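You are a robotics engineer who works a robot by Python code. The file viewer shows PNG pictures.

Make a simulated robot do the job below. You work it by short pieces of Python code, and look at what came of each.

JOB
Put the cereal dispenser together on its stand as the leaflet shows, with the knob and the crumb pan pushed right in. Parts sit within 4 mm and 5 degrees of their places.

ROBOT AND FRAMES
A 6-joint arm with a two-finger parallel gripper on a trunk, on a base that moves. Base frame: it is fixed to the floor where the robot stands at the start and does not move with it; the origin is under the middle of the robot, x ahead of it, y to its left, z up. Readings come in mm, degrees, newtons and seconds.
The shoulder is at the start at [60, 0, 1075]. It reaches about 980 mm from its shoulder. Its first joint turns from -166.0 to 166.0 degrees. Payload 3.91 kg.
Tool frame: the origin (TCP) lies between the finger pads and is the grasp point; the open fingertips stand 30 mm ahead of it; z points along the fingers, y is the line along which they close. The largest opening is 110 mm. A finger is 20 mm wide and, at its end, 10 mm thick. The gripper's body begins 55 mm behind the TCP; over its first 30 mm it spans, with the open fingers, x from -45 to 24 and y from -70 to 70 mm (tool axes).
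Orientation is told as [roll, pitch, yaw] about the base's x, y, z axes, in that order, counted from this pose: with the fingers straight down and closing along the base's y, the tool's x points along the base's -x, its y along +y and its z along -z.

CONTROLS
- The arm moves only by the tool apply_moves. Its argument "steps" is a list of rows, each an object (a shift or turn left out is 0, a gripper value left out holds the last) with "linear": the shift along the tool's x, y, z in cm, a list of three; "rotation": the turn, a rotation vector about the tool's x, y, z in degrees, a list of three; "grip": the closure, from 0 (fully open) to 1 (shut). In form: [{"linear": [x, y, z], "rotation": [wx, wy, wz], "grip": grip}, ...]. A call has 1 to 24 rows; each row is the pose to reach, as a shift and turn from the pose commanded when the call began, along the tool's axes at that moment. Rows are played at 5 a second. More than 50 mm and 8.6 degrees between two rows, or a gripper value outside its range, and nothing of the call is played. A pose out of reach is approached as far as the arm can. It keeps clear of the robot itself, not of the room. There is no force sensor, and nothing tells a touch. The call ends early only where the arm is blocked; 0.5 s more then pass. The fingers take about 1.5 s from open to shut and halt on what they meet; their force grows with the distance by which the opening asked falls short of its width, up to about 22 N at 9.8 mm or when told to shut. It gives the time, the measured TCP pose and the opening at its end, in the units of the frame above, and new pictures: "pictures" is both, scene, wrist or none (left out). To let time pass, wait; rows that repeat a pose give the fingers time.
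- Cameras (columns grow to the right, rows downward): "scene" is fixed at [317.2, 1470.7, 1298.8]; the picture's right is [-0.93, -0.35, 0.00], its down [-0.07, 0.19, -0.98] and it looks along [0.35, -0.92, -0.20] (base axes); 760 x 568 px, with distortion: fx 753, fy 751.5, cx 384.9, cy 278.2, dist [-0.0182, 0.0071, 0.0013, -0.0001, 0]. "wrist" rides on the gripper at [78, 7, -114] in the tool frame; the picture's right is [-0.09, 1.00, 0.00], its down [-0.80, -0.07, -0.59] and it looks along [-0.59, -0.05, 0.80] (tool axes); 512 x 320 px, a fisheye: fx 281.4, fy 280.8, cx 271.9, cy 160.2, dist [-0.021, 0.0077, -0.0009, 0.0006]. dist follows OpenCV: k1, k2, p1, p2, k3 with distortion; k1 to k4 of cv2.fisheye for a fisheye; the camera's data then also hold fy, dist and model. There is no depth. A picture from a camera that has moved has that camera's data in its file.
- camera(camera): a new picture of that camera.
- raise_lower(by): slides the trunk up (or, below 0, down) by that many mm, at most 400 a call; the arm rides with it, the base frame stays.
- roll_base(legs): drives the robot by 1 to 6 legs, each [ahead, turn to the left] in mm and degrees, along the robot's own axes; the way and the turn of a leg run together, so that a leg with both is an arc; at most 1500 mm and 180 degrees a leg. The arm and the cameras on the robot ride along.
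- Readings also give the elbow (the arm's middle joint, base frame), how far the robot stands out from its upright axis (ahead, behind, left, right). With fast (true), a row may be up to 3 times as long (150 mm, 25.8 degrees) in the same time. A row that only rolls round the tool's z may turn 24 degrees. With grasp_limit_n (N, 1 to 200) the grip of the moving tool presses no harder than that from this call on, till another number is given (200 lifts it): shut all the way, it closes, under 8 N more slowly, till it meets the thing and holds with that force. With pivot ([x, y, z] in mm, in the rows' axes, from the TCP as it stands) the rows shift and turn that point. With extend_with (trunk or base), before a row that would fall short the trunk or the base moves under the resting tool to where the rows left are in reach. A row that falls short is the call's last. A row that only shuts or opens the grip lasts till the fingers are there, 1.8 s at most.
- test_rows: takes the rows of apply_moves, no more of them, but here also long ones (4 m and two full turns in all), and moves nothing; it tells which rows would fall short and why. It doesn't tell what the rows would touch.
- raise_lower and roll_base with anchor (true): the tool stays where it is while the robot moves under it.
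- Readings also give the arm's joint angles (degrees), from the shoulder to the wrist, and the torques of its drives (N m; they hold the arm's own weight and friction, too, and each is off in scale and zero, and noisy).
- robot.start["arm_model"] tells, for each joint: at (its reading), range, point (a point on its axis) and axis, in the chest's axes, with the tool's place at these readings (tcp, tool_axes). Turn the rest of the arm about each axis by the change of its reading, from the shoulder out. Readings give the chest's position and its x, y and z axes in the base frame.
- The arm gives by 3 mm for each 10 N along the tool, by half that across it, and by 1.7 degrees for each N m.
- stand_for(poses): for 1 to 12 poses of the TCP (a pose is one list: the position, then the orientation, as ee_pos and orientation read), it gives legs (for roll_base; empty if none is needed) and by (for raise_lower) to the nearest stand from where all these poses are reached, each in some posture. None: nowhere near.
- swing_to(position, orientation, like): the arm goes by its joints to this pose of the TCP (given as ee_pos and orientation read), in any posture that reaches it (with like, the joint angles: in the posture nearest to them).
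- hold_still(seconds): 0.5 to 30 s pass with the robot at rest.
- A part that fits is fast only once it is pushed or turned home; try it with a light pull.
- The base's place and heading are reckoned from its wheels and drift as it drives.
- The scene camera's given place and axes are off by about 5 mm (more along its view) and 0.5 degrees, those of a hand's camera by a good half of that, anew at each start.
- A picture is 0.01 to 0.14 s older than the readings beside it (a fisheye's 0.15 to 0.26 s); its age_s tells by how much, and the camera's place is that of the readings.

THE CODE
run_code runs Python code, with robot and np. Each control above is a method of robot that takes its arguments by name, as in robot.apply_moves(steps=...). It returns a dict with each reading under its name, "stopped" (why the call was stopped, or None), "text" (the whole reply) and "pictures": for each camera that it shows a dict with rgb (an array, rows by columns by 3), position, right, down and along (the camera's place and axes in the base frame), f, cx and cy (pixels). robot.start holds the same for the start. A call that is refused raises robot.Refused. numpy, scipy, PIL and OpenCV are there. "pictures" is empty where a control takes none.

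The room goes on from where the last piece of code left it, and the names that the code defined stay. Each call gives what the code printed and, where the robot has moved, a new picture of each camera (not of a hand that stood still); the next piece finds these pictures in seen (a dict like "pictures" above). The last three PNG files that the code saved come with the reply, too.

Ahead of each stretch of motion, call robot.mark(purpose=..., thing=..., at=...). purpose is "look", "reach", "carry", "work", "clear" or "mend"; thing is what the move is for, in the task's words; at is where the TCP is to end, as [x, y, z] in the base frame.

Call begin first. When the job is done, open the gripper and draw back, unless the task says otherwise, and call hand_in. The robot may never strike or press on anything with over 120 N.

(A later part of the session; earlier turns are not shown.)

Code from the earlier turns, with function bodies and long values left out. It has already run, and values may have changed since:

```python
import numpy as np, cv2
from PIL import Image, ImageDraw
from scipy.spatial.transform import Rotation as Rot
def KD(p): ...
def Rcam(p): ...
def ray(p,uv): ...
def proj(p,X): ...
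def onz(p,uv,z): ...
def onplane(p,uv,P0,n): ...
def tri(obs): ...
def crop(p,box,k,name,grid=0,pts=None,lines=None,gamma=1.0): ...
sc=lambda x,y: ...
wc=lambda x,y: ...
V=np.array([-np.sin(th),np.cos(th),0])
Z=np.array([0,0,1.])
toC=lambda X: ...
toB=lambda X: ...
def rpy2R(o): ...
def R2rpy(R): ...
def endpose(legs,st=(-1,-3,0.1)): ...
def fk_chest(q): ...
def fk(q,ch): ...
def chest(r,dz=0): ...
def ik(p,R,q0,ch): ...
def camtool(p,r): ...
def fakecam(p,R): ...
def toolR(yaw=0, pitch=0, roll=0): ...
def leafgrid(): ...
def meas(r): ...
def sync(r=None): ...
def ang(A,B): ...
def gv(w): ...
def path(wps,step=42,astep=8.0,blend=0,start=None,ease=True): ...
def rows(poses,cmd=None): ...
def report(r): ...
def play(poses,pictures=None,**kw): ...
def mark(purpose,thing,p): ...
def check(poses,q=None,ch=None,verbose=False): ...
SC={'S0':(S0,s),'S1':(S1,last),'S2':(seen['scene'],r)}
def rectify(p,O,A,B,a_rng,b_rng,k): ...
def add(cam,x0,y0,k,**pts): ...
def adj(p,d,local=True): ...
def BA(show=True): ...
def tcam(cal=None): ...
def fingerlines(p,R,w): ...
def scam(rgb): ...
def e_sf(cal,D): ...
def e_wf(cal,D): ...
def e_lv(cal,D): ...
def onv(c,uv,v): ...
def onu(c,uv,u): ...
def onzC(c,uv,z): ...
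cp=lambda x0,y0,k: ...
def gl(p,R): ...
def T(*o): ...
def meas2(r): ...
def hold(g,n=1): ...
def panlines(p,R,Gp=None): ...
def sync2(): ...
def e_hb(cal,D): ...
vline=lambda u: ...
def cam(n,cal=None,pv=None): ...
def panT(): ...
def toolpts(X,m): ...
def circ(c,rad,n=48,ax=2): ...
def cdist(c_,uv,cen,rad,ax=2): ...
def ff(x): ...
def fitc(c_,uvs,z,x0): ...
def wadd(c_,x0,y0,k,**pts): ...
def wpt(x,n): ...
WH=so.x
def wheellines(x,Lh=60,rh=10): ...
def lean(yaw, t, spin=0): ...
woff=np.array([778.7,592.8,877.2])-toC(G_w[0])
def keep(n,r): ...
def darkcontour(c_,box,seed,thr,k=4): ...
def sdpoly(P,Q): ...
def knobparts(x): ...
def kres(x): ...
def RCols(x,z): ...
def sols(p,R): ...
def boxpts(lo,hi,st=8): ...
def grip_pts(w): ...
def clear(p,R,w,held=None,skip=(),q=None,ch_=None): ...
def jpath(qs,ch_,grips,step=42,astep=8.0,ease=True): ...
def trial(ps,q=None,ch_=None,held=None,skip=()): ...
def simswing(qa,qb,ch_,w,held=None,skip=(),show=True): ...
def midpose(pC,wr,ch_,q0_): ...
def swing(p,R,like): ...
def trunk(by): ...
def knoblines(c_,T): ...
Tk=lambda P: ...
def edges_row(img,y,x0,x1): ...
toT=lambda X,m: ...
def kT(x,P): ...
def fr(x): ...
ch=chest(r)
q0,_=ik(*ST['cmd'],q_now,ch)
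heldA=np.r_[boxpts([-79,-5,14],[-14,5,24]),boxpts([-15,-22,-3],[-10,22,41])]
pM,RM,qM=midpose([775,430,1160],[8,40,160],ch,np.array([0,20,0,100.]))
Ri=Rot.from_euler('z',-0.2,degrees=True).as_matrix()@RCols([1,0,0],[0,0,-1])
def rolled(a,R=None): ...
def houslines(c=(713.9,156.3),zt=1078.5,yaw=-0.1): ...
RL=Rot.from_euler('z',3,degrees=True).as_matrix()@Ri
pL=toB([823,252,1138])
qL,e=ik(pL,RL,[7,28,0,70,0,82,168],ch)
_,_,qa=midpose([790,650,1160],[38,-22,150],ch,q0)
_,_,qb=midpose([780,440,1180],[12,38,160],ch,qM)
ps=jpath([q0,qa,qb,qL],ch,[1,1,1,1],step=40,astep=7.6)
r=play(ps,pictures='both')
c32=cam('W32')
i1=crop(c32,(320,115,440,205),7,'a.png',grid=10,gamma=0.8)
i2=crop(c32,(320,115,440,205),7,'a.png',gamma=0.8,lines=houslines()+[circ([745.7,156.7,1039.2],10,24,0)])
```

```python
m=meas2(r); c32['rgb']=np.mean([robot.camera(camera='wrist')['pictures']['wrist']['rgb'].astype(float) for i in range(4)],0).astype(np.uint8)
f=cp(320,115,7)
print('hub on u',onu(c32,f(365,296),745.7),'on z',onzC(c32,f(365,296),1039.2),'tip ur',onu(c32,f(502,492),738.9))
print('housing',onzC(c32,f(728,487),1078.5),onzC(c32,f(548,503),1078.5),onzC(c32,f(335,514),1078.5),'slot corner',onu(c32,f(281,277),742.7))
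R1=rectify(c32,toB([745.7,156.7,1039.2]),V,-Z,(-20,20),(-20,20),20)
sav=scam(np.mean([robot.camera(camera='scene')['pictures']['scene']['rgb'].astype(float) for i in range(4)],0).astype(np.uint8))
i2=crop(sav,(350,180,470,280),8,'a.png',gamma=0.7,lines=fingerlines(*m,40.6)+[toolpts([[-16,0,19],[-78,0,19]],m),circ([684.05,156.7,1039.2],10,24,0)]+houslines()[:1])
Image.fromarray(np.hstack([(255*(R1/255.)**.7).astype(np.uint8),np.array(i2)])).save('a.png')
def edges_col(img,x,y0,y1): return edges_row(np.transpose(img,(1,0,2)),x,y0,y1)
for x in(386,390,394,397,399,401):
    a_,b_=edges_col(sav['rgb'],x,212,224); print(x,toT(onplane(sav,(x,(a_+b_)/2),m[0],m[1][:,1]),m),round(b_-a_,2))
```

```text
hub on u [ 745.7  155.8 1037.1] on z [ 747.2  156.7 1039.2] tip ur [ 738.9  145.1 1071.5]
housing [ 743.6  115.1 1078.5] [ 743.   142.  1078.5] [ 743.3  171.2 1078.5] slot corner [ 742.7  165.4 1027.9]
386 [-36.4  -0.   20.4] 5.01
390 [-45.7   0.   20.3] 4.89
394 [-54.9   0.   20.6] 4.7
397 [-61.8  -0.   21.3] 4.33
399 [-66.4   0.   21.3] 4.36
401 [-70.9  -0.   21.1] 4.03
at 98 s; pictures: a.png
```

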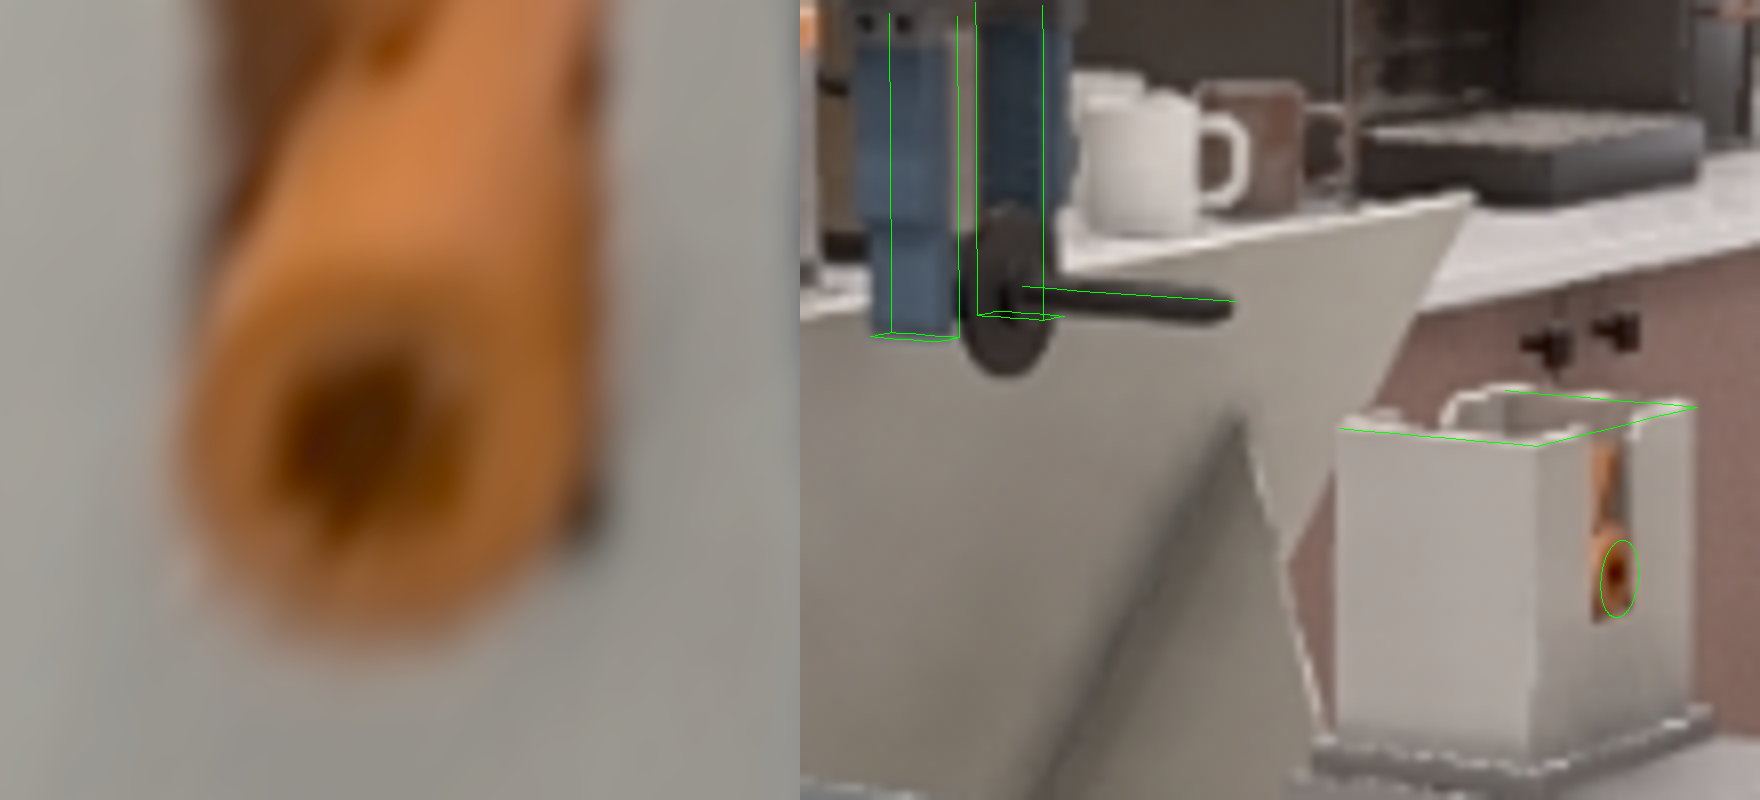

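```python
sync2()
Rr=rolled(-10); dk=20.0
tip=lambda u,v=156.5,z=1039.6,R=None:toB([u+78,v,z])-dk*(Rr if R is None else R)[:,2]
ps=path([(tip(754),Rr,1.0)],step=22); trial(ps,np.array(r['joint angles']),ch,heldA,('knob',))
r=play(ps,pictures='both'); W33=keep('33',r); m=meas2(r); print(toC(m[0]),'tip',toC(toolpts([[-78,-0.15,dk]],m)[0]))
def sceneavg(n=4): return scam(np.mean([robot.camera(camera='scene')['pictures']['scene']['rgb'].astype(float) for i in range(n)],0).astype(np.uint8))
sav=sceneavg()
i1=crop(sav,(375,222,470,280),16,'a.png',gamma=0.7,grid=5)
i2=crop(sav,(375,222,470,280),16,'a.png',gamma=0.7,lines=[toolpts([[-16,0,dk],[-160,0,dk]],m),circ([684.05,156.5,1039.6],10,24,0)]+houslines()[:1])
Image.fromarray(np.vstack([np.array(i1),np.array(i2)])).save('a.png')
```

```text
sync [ 821.1  250.  1135. ] d [-1.9 -2.  -3. ] rerr [0.13, -0.08, 0.16]
rows 7 jump 1.9 err 0.0 min j6 70 max j7 170 clear ('housing', 4.4) end [ 11.8  33.2   0.   74.8 -10.4  70.  170.3]
t 100.0 stopped None tcpC [ 831.9  161.8 1060.5] err [-0.1  1.9  1.2] rerr [-0.1, 0.13, 0.1] w 40.6 q [11.5, 33.1, 0.0, 74.8, -10.6, 70.2, 170.5] tq [1.1, -20.82, -0.06, -8.58, -0.09, 0.05, -0.12]
[ 832.6  162.2 1061. ] tip [ 754.6  158.9 1041.4]
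at 100 s; pictures: scene, wrist, a.png
```

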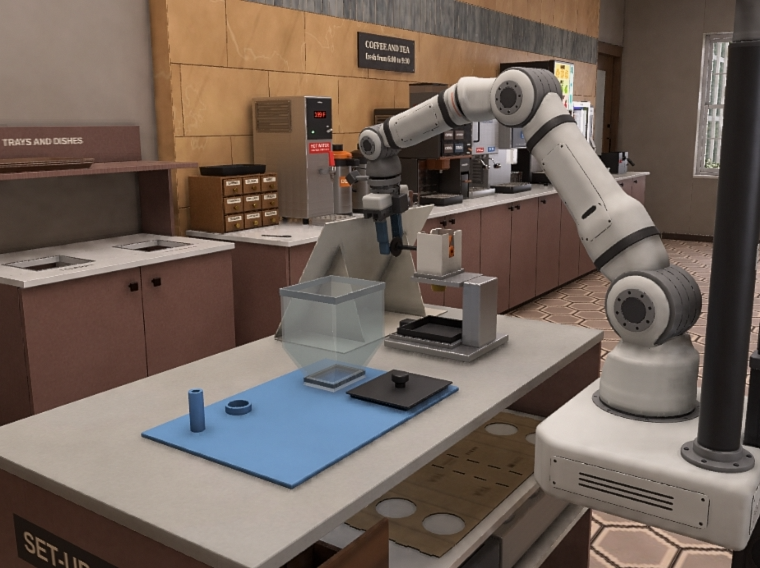

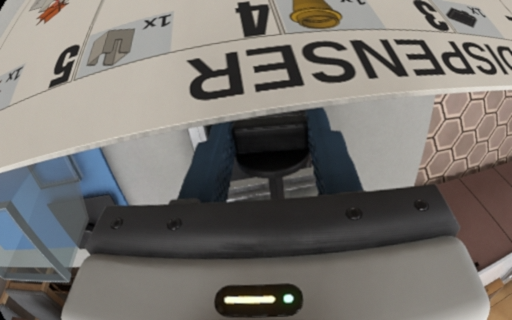

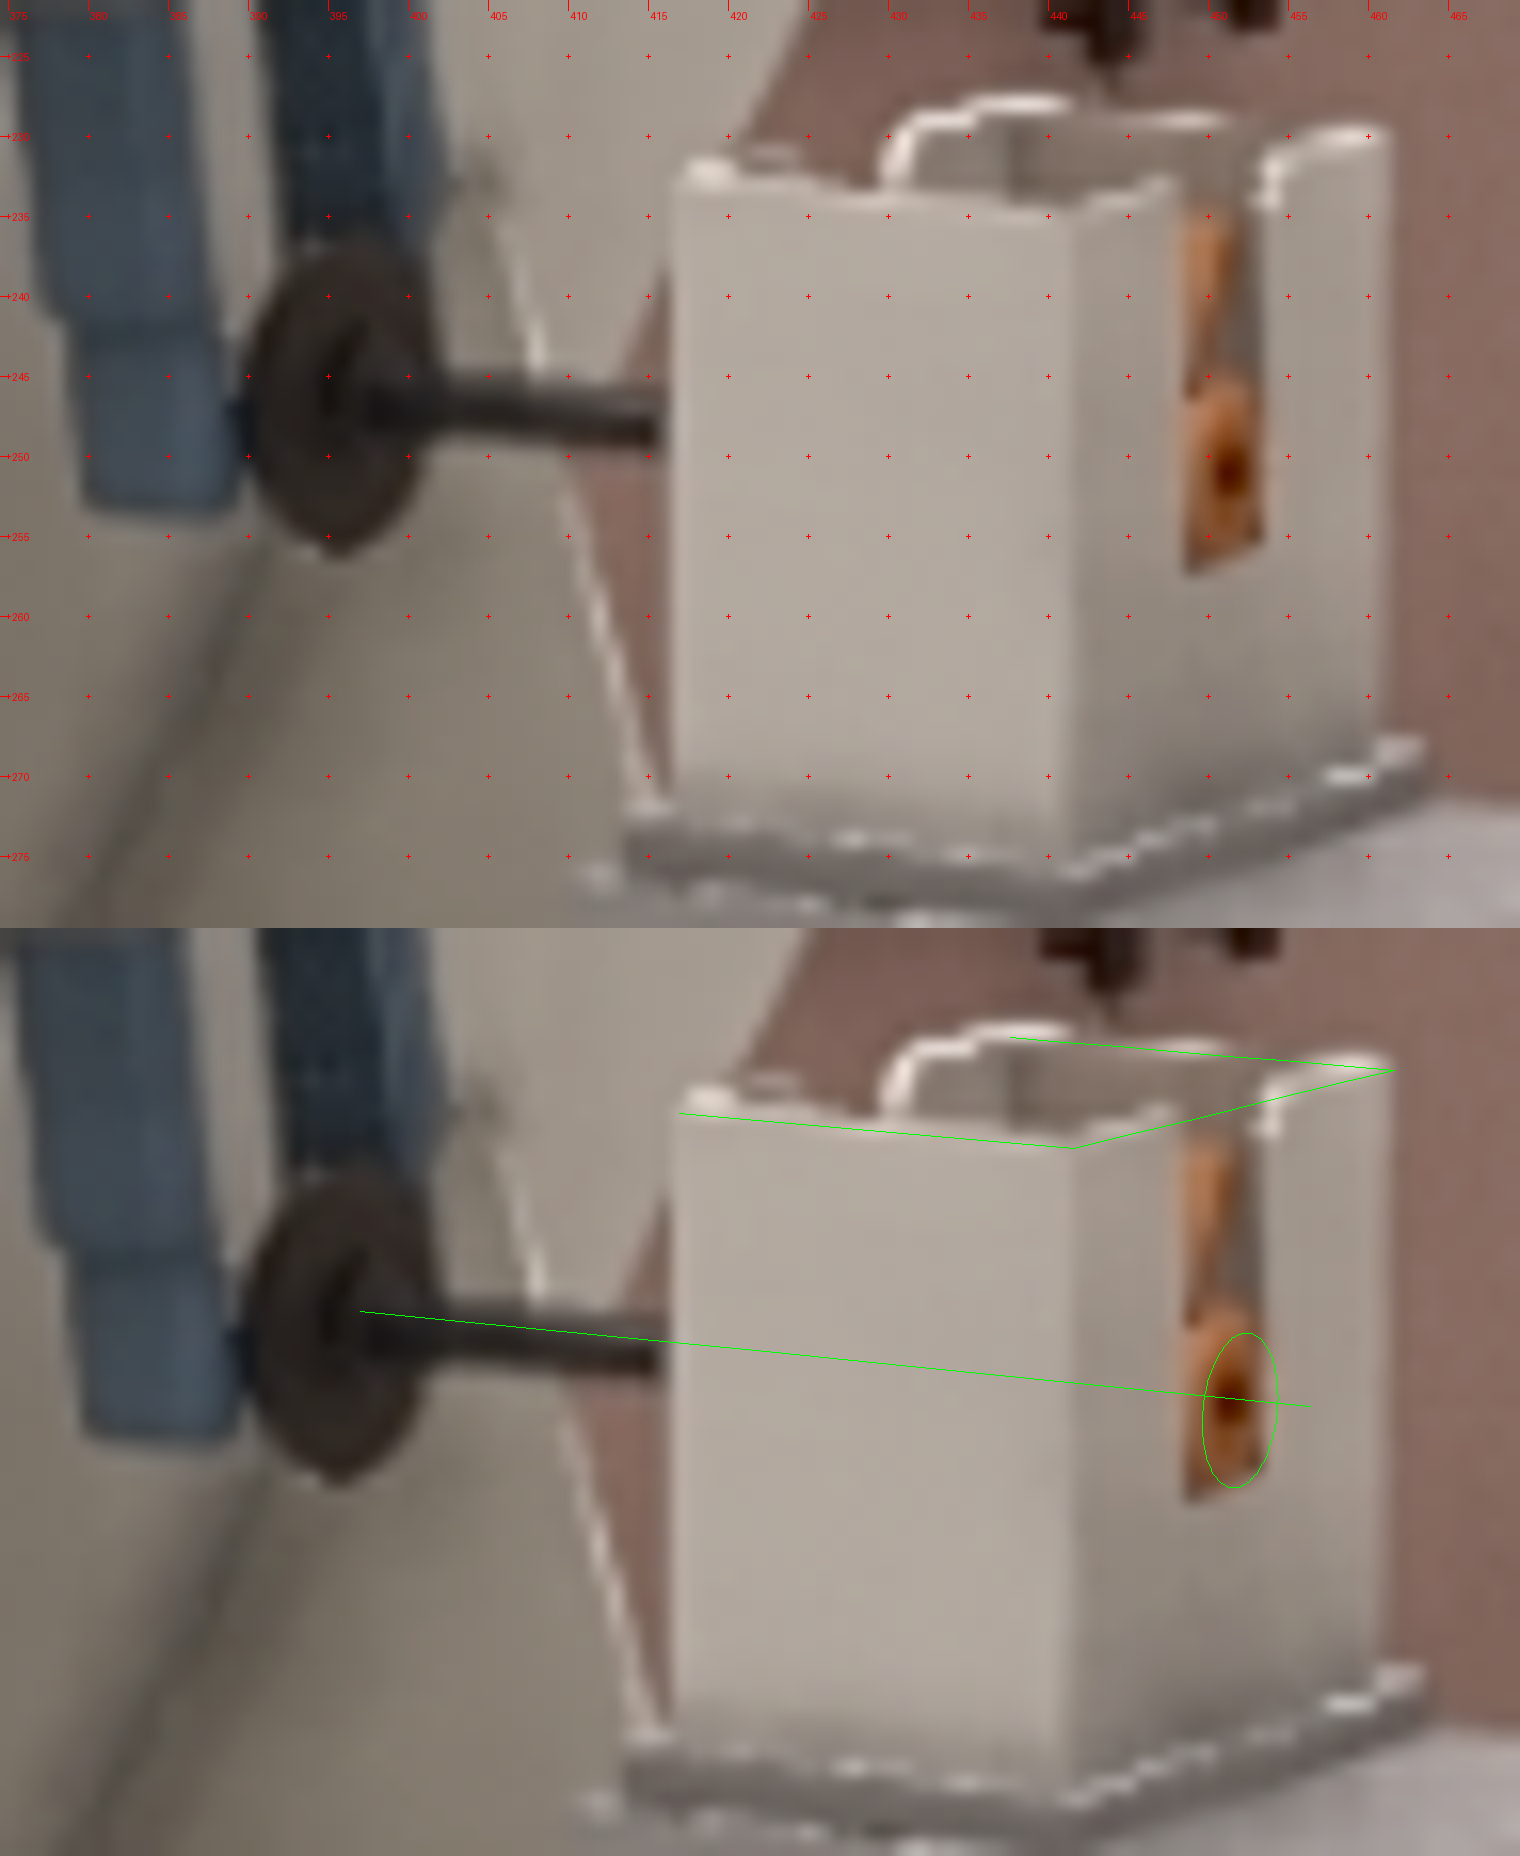

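```python
ims=[]
for n,box in (('S33',(372,228,412,268)),('S27',(435,228,475,268)),('S25',(412,185,464,237)),('S22',(415,180,467,232))):
    p,rr=SC[n]; mm=meas2(rr) if 'wrist' in rr['pictures'] else meas(rr); L=fingerlines(*mm,rr['gripper_width'])
    if n=='S25':
        x=np.r_[toC(mm[0])+woff,-0.3,0,WH[5:]]; L=L+wheellines(x,61.7)
    k=20 if box[2]-box[0]==40 else 15
    im=Image.new('RGB',(800,800)); im.paste(crop(scam(p['rgb']),box,k,'a.png',gamma=0.7,lines=L)); ims.append(np.array(im))
Image.fromarray(np.vstack([np.hstack(ims[:2]),np.hstack(ims[2:])])).save('a.png')
c33=cam('W33')
L=[toB(np.array([(752.7,105,989.5),(753.6,208,989.5)])),toB(np.array([(747.8,111,997),(748.3,202,997)]))]+houslines()
crop(c33,(170,100,370,205),8,'b.png',gamma=0.6,lines=L,grid=10)
```

```text
at 100 s; pictures: a.png, b.png
```

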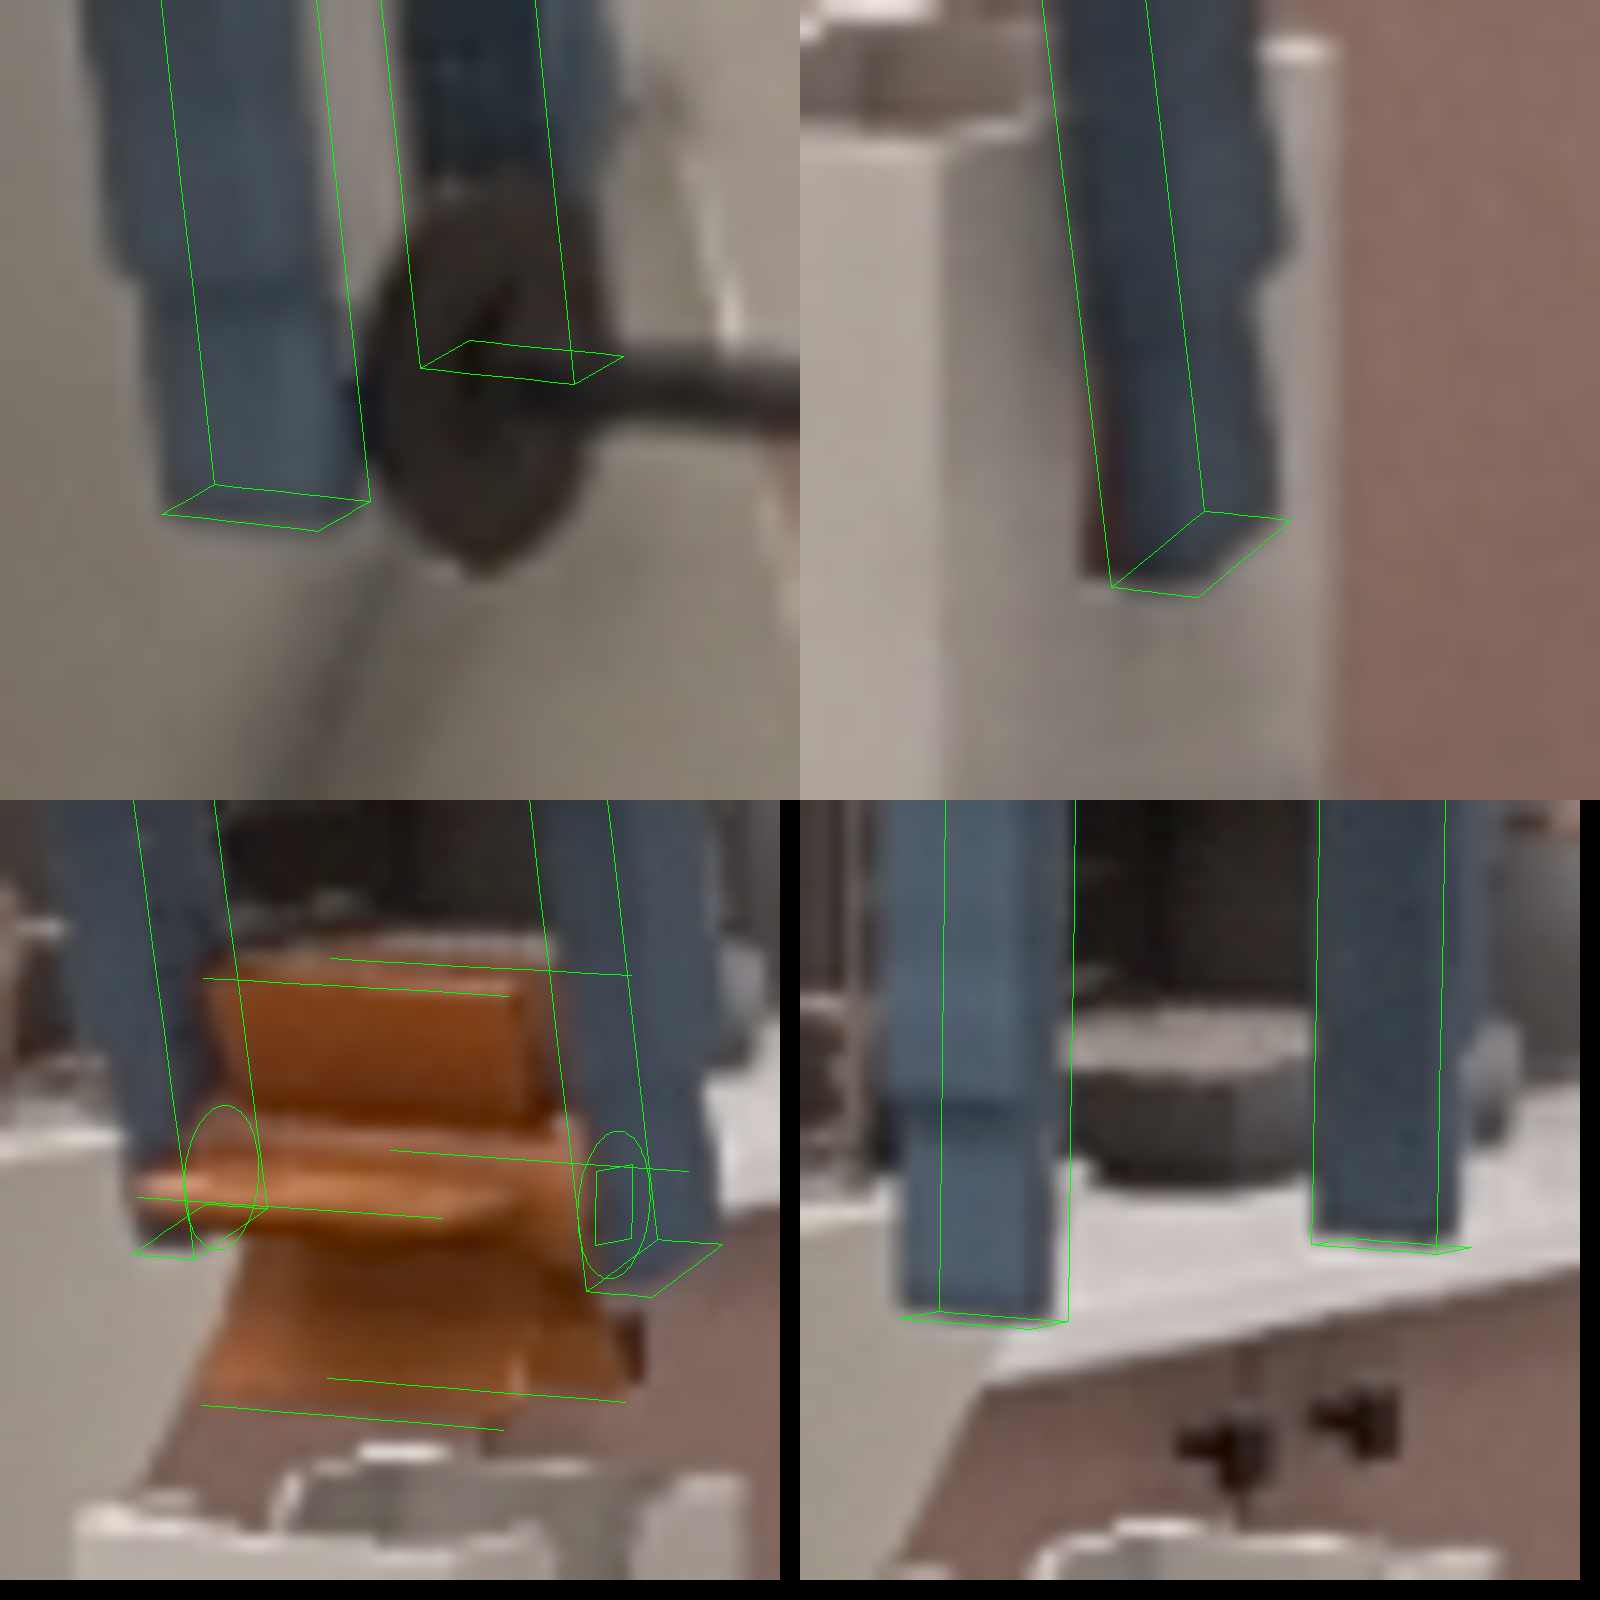

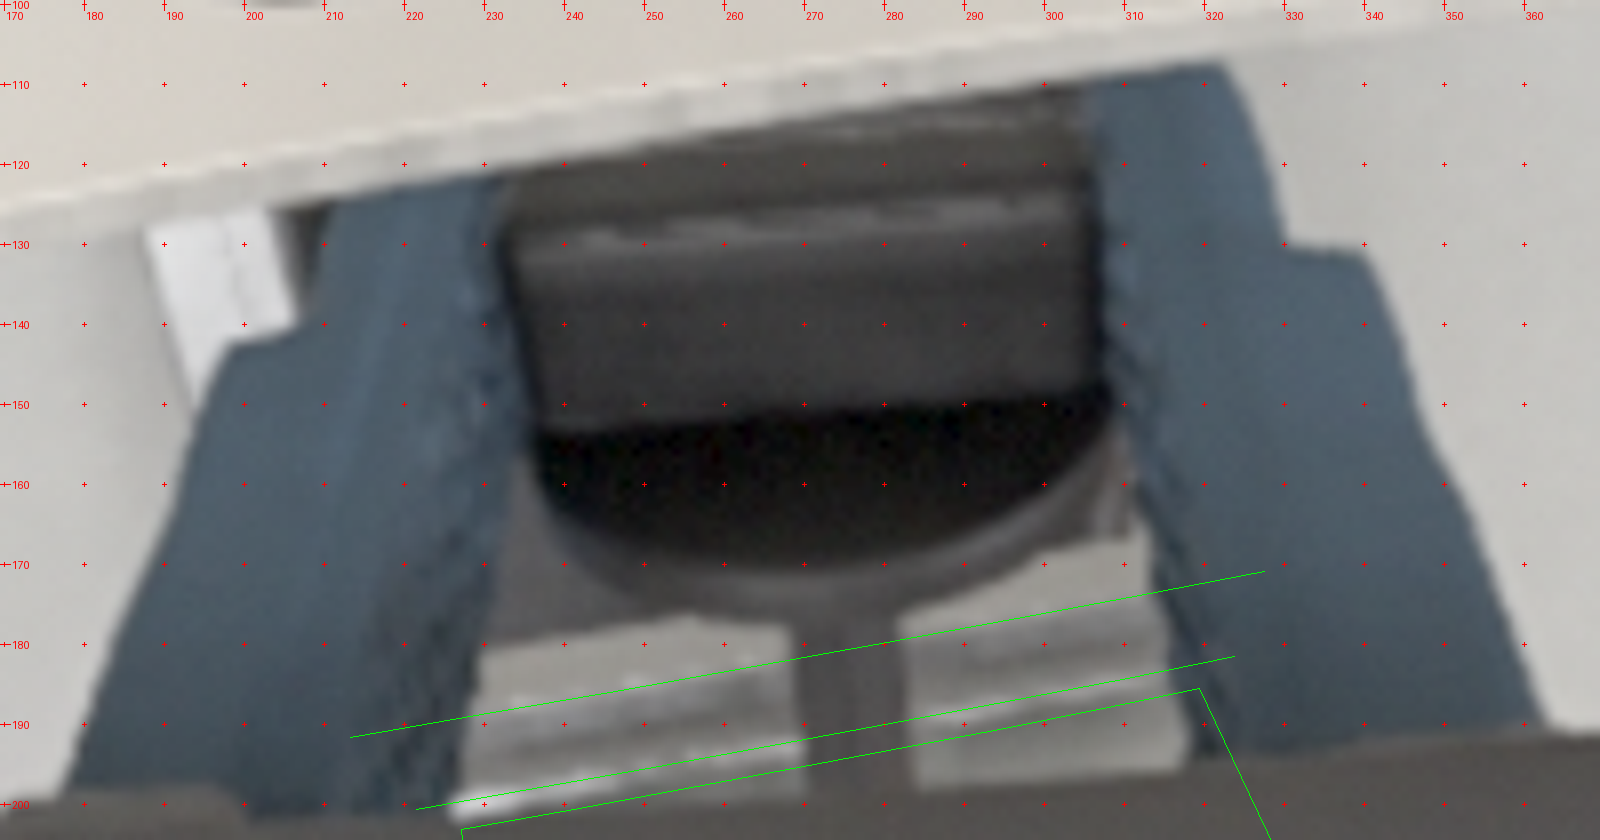

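```python
sync2()
mark('work','knob',tip(680,156.5,1041.8))
ps=path([(tip(751,156.6,1041.9),Rr,1.0,3),(tip(739,156.6,1041.9),Rr,1.0,3)],ease=False)
r=play(ps,pictures='both'); W34=keep('34',r); m=meas2(r); print(toC(m[0]),'tip',toC(toolpts([[-78,-0.15,dk]],m)[0]))
sav=sceneavg()
i1=crop(sav,(375,222,470,280),16,'a.png',gamma=0.7,grid=5)
crop(cam('W34'),(170,100,370,205),8,'b.png',gamma=0.6,grid=10)
```

```text
sync [ 832.6  162.2 1061. ] d [0.6 2.2 1.7] rerr [-0.18, 0.09, 0.12]
t 101.5 stopped None tcpC [ 817.8  159.8 1061.6] err [ 0.8 -0.3  0. ] rerr [-0.1, 0.13, 0.1] w 40.6 q [12.0, 31.0, 0.0, 78.2, -10.7, 68.9, 170.3] tq [0.65, -20.4, -0.18, -8.47, -0.14, -0.04, -0.1]
[ 817.5  159.8 1061.5] tip [ 739.5  156.6 1041.9]
at 101 s; pictures: scene, wrist, a.png, b.png
```

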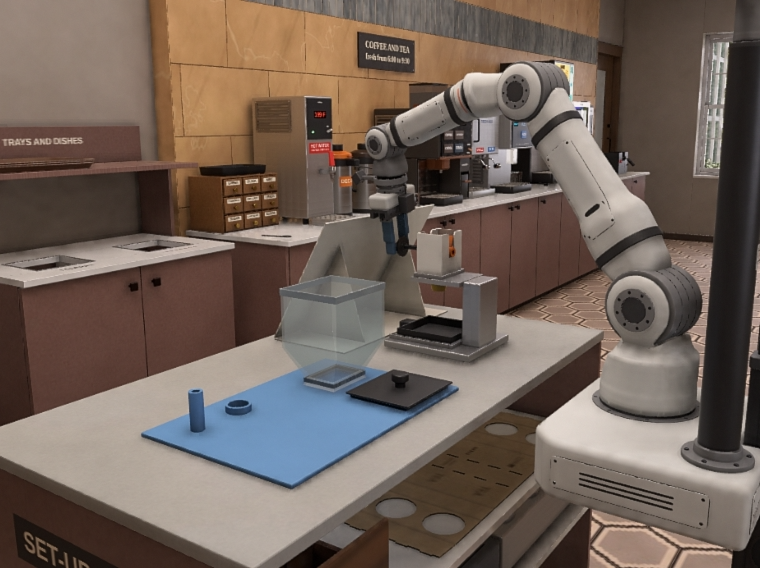

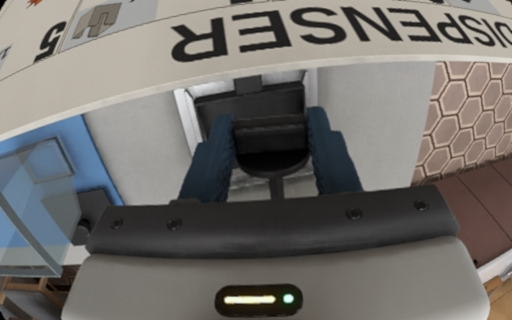

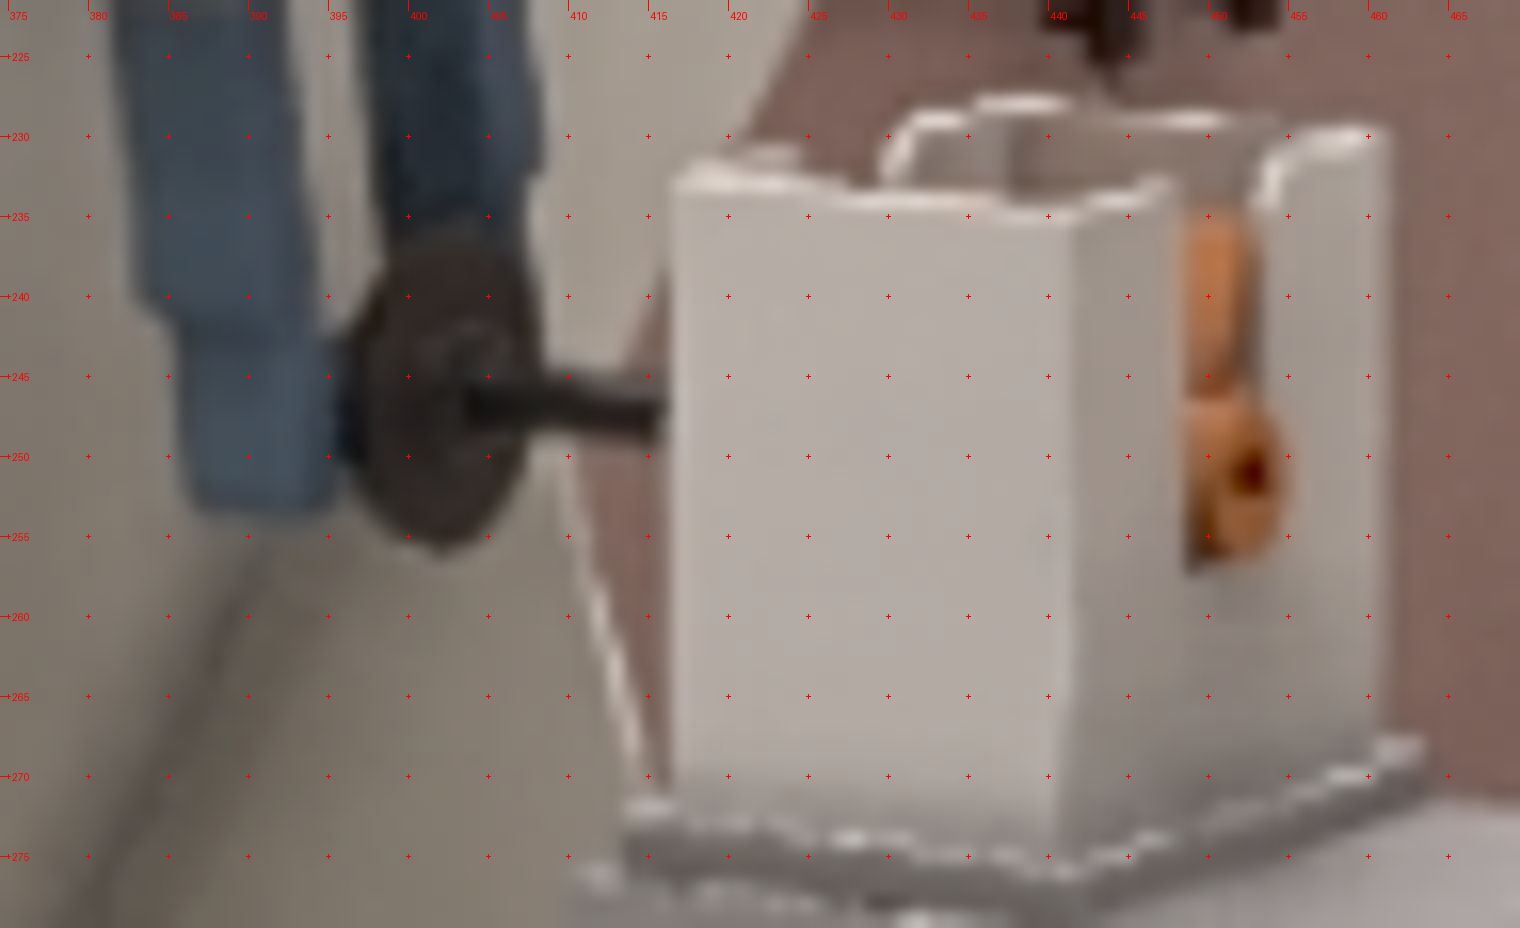

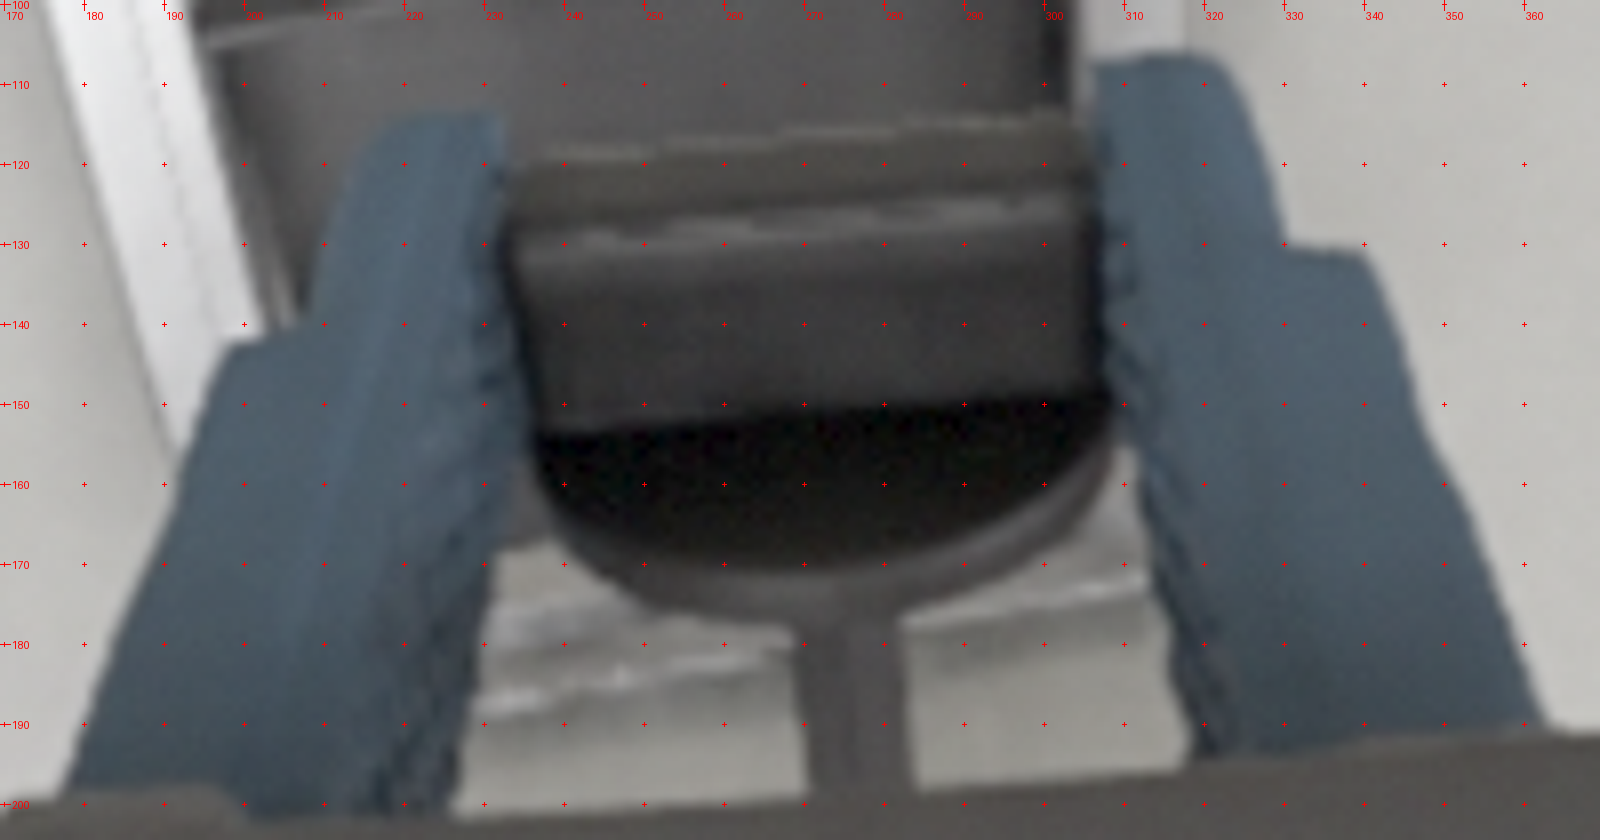

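```python
ps=path([(tip(731,156.6,1041.9),Rr,1.0,2.7)],ease=False)
r=play(ps,pictures='both'); W35=keep('35',r); m=meas2(r); print(toC(m[0]),'tip',toC(toolpts([[-78,-0.15,dk]],m)[0]))
sav=sceneavg()
i1=crop(sav,(375,222,470,280),16,'a.png',gamma=0.7,grid=5)
crop(cam('W35'),(170,100,370,205),8,'b.png',gamma=0.6,grid=10)
```

```text
t 102.3 stopped None tcpC [ 809.   158.7 1062.4] err [-0.  -1.4  0.8] rerr [-0.1, 0.13, 0.1] w 40.6 q [12.3, 29.7, 0.0, 80.2, -10.7, 68.1, 170.2] tq [0.34, -20.35, -0.15, -8.38, -0.03, 0.03, -0.07]
[ 809.2  158.8 1061.7] tip [ 731.2  155.5 1042. ]
at 102 s; pictures: scene, wrist, a.png, b.png
```

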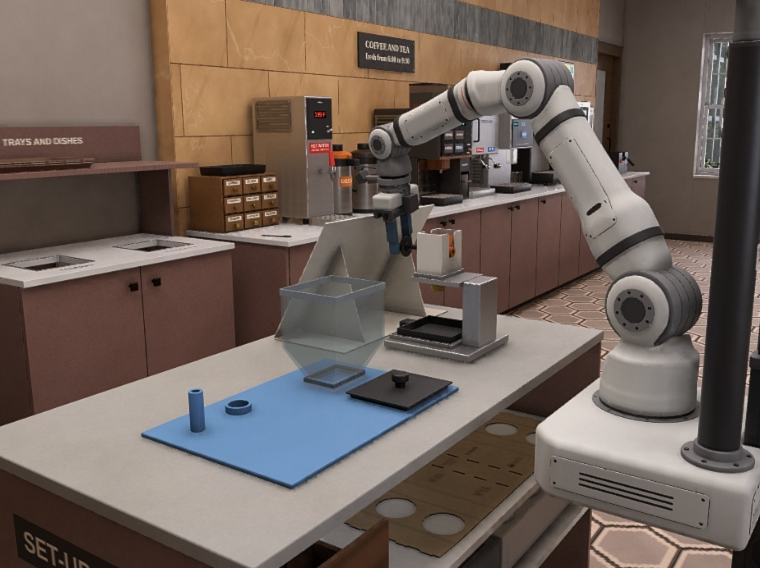

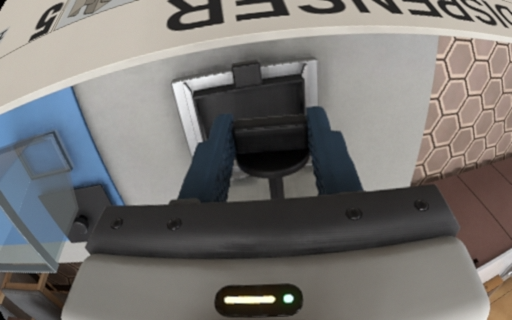

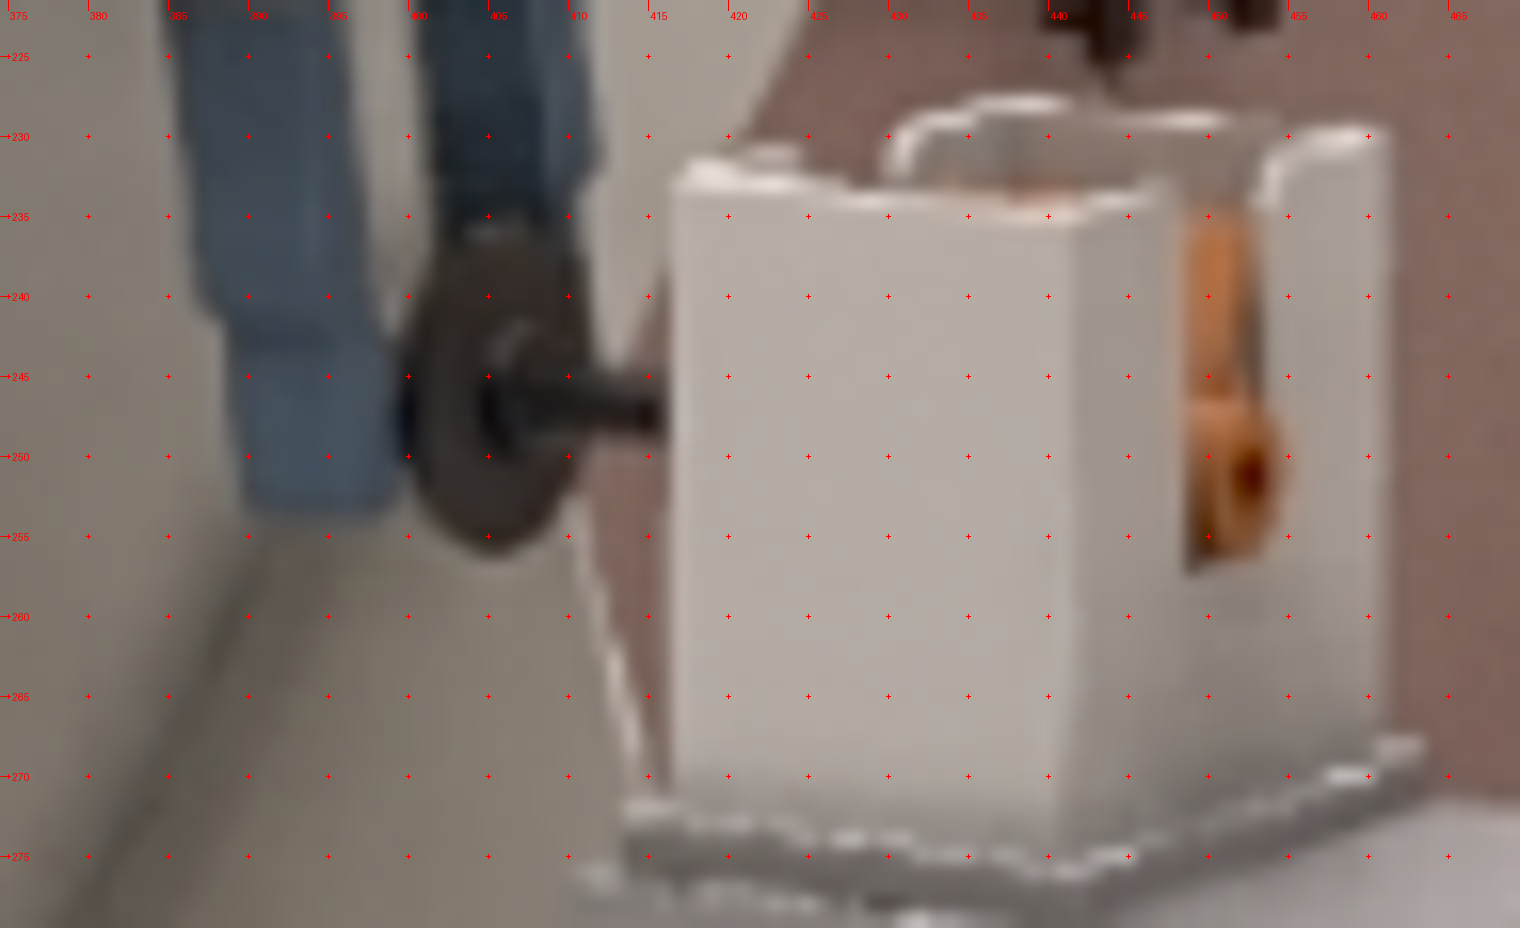

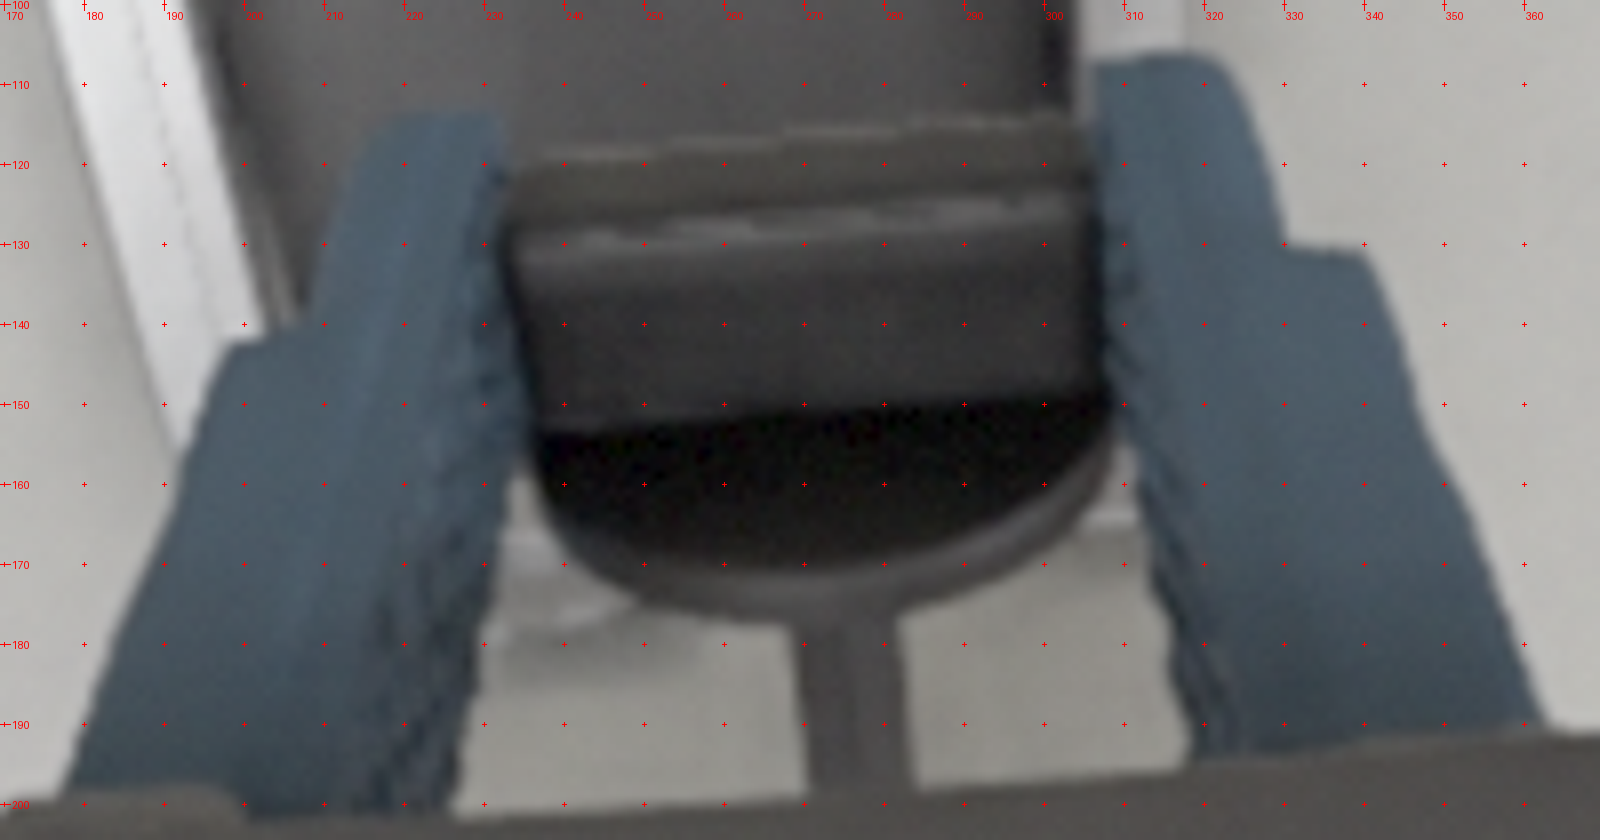

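```python
ps=path([(tip(722,157.0,1040.8),Rr,1.0,4),(tip(694,157.0,1040.6),Rr,1.0,5)],ease=False)
r=play(ps,pictures='both'); W36=keep('36',r); m=meas2(r); print(toC(m[0]),'tip',toC(toolpts([[-78,-0.15,dk]],m)[0]))
sav=sceneavg()
i1=crop(sav,(385,215,480,280),16,'a.png',gamma=0.7,grid=5)
crop(cam('W36'),(170,100,370,205),8,'b.png',gamma=0.6,grid=10)
```

```text
t 104.3 stopped None tcpC [ 774.   160.5 1060.8] err [2.  0.  0.5] rerr [-0.1, 0.13, 0.1] w 40.6 q [13.0, 24.8, 0.0, 88.4, -11.0, 64.7, 170.1] tq [0.8, -18.15, -0.32, -8.38, -0.09, 0.0, -0.15]
[ 773.4  160.3 1060.7] tip [ 695.4  157.1 1041.1]
at 104 s; pictures: scene, wrist, a.png, b.png
```

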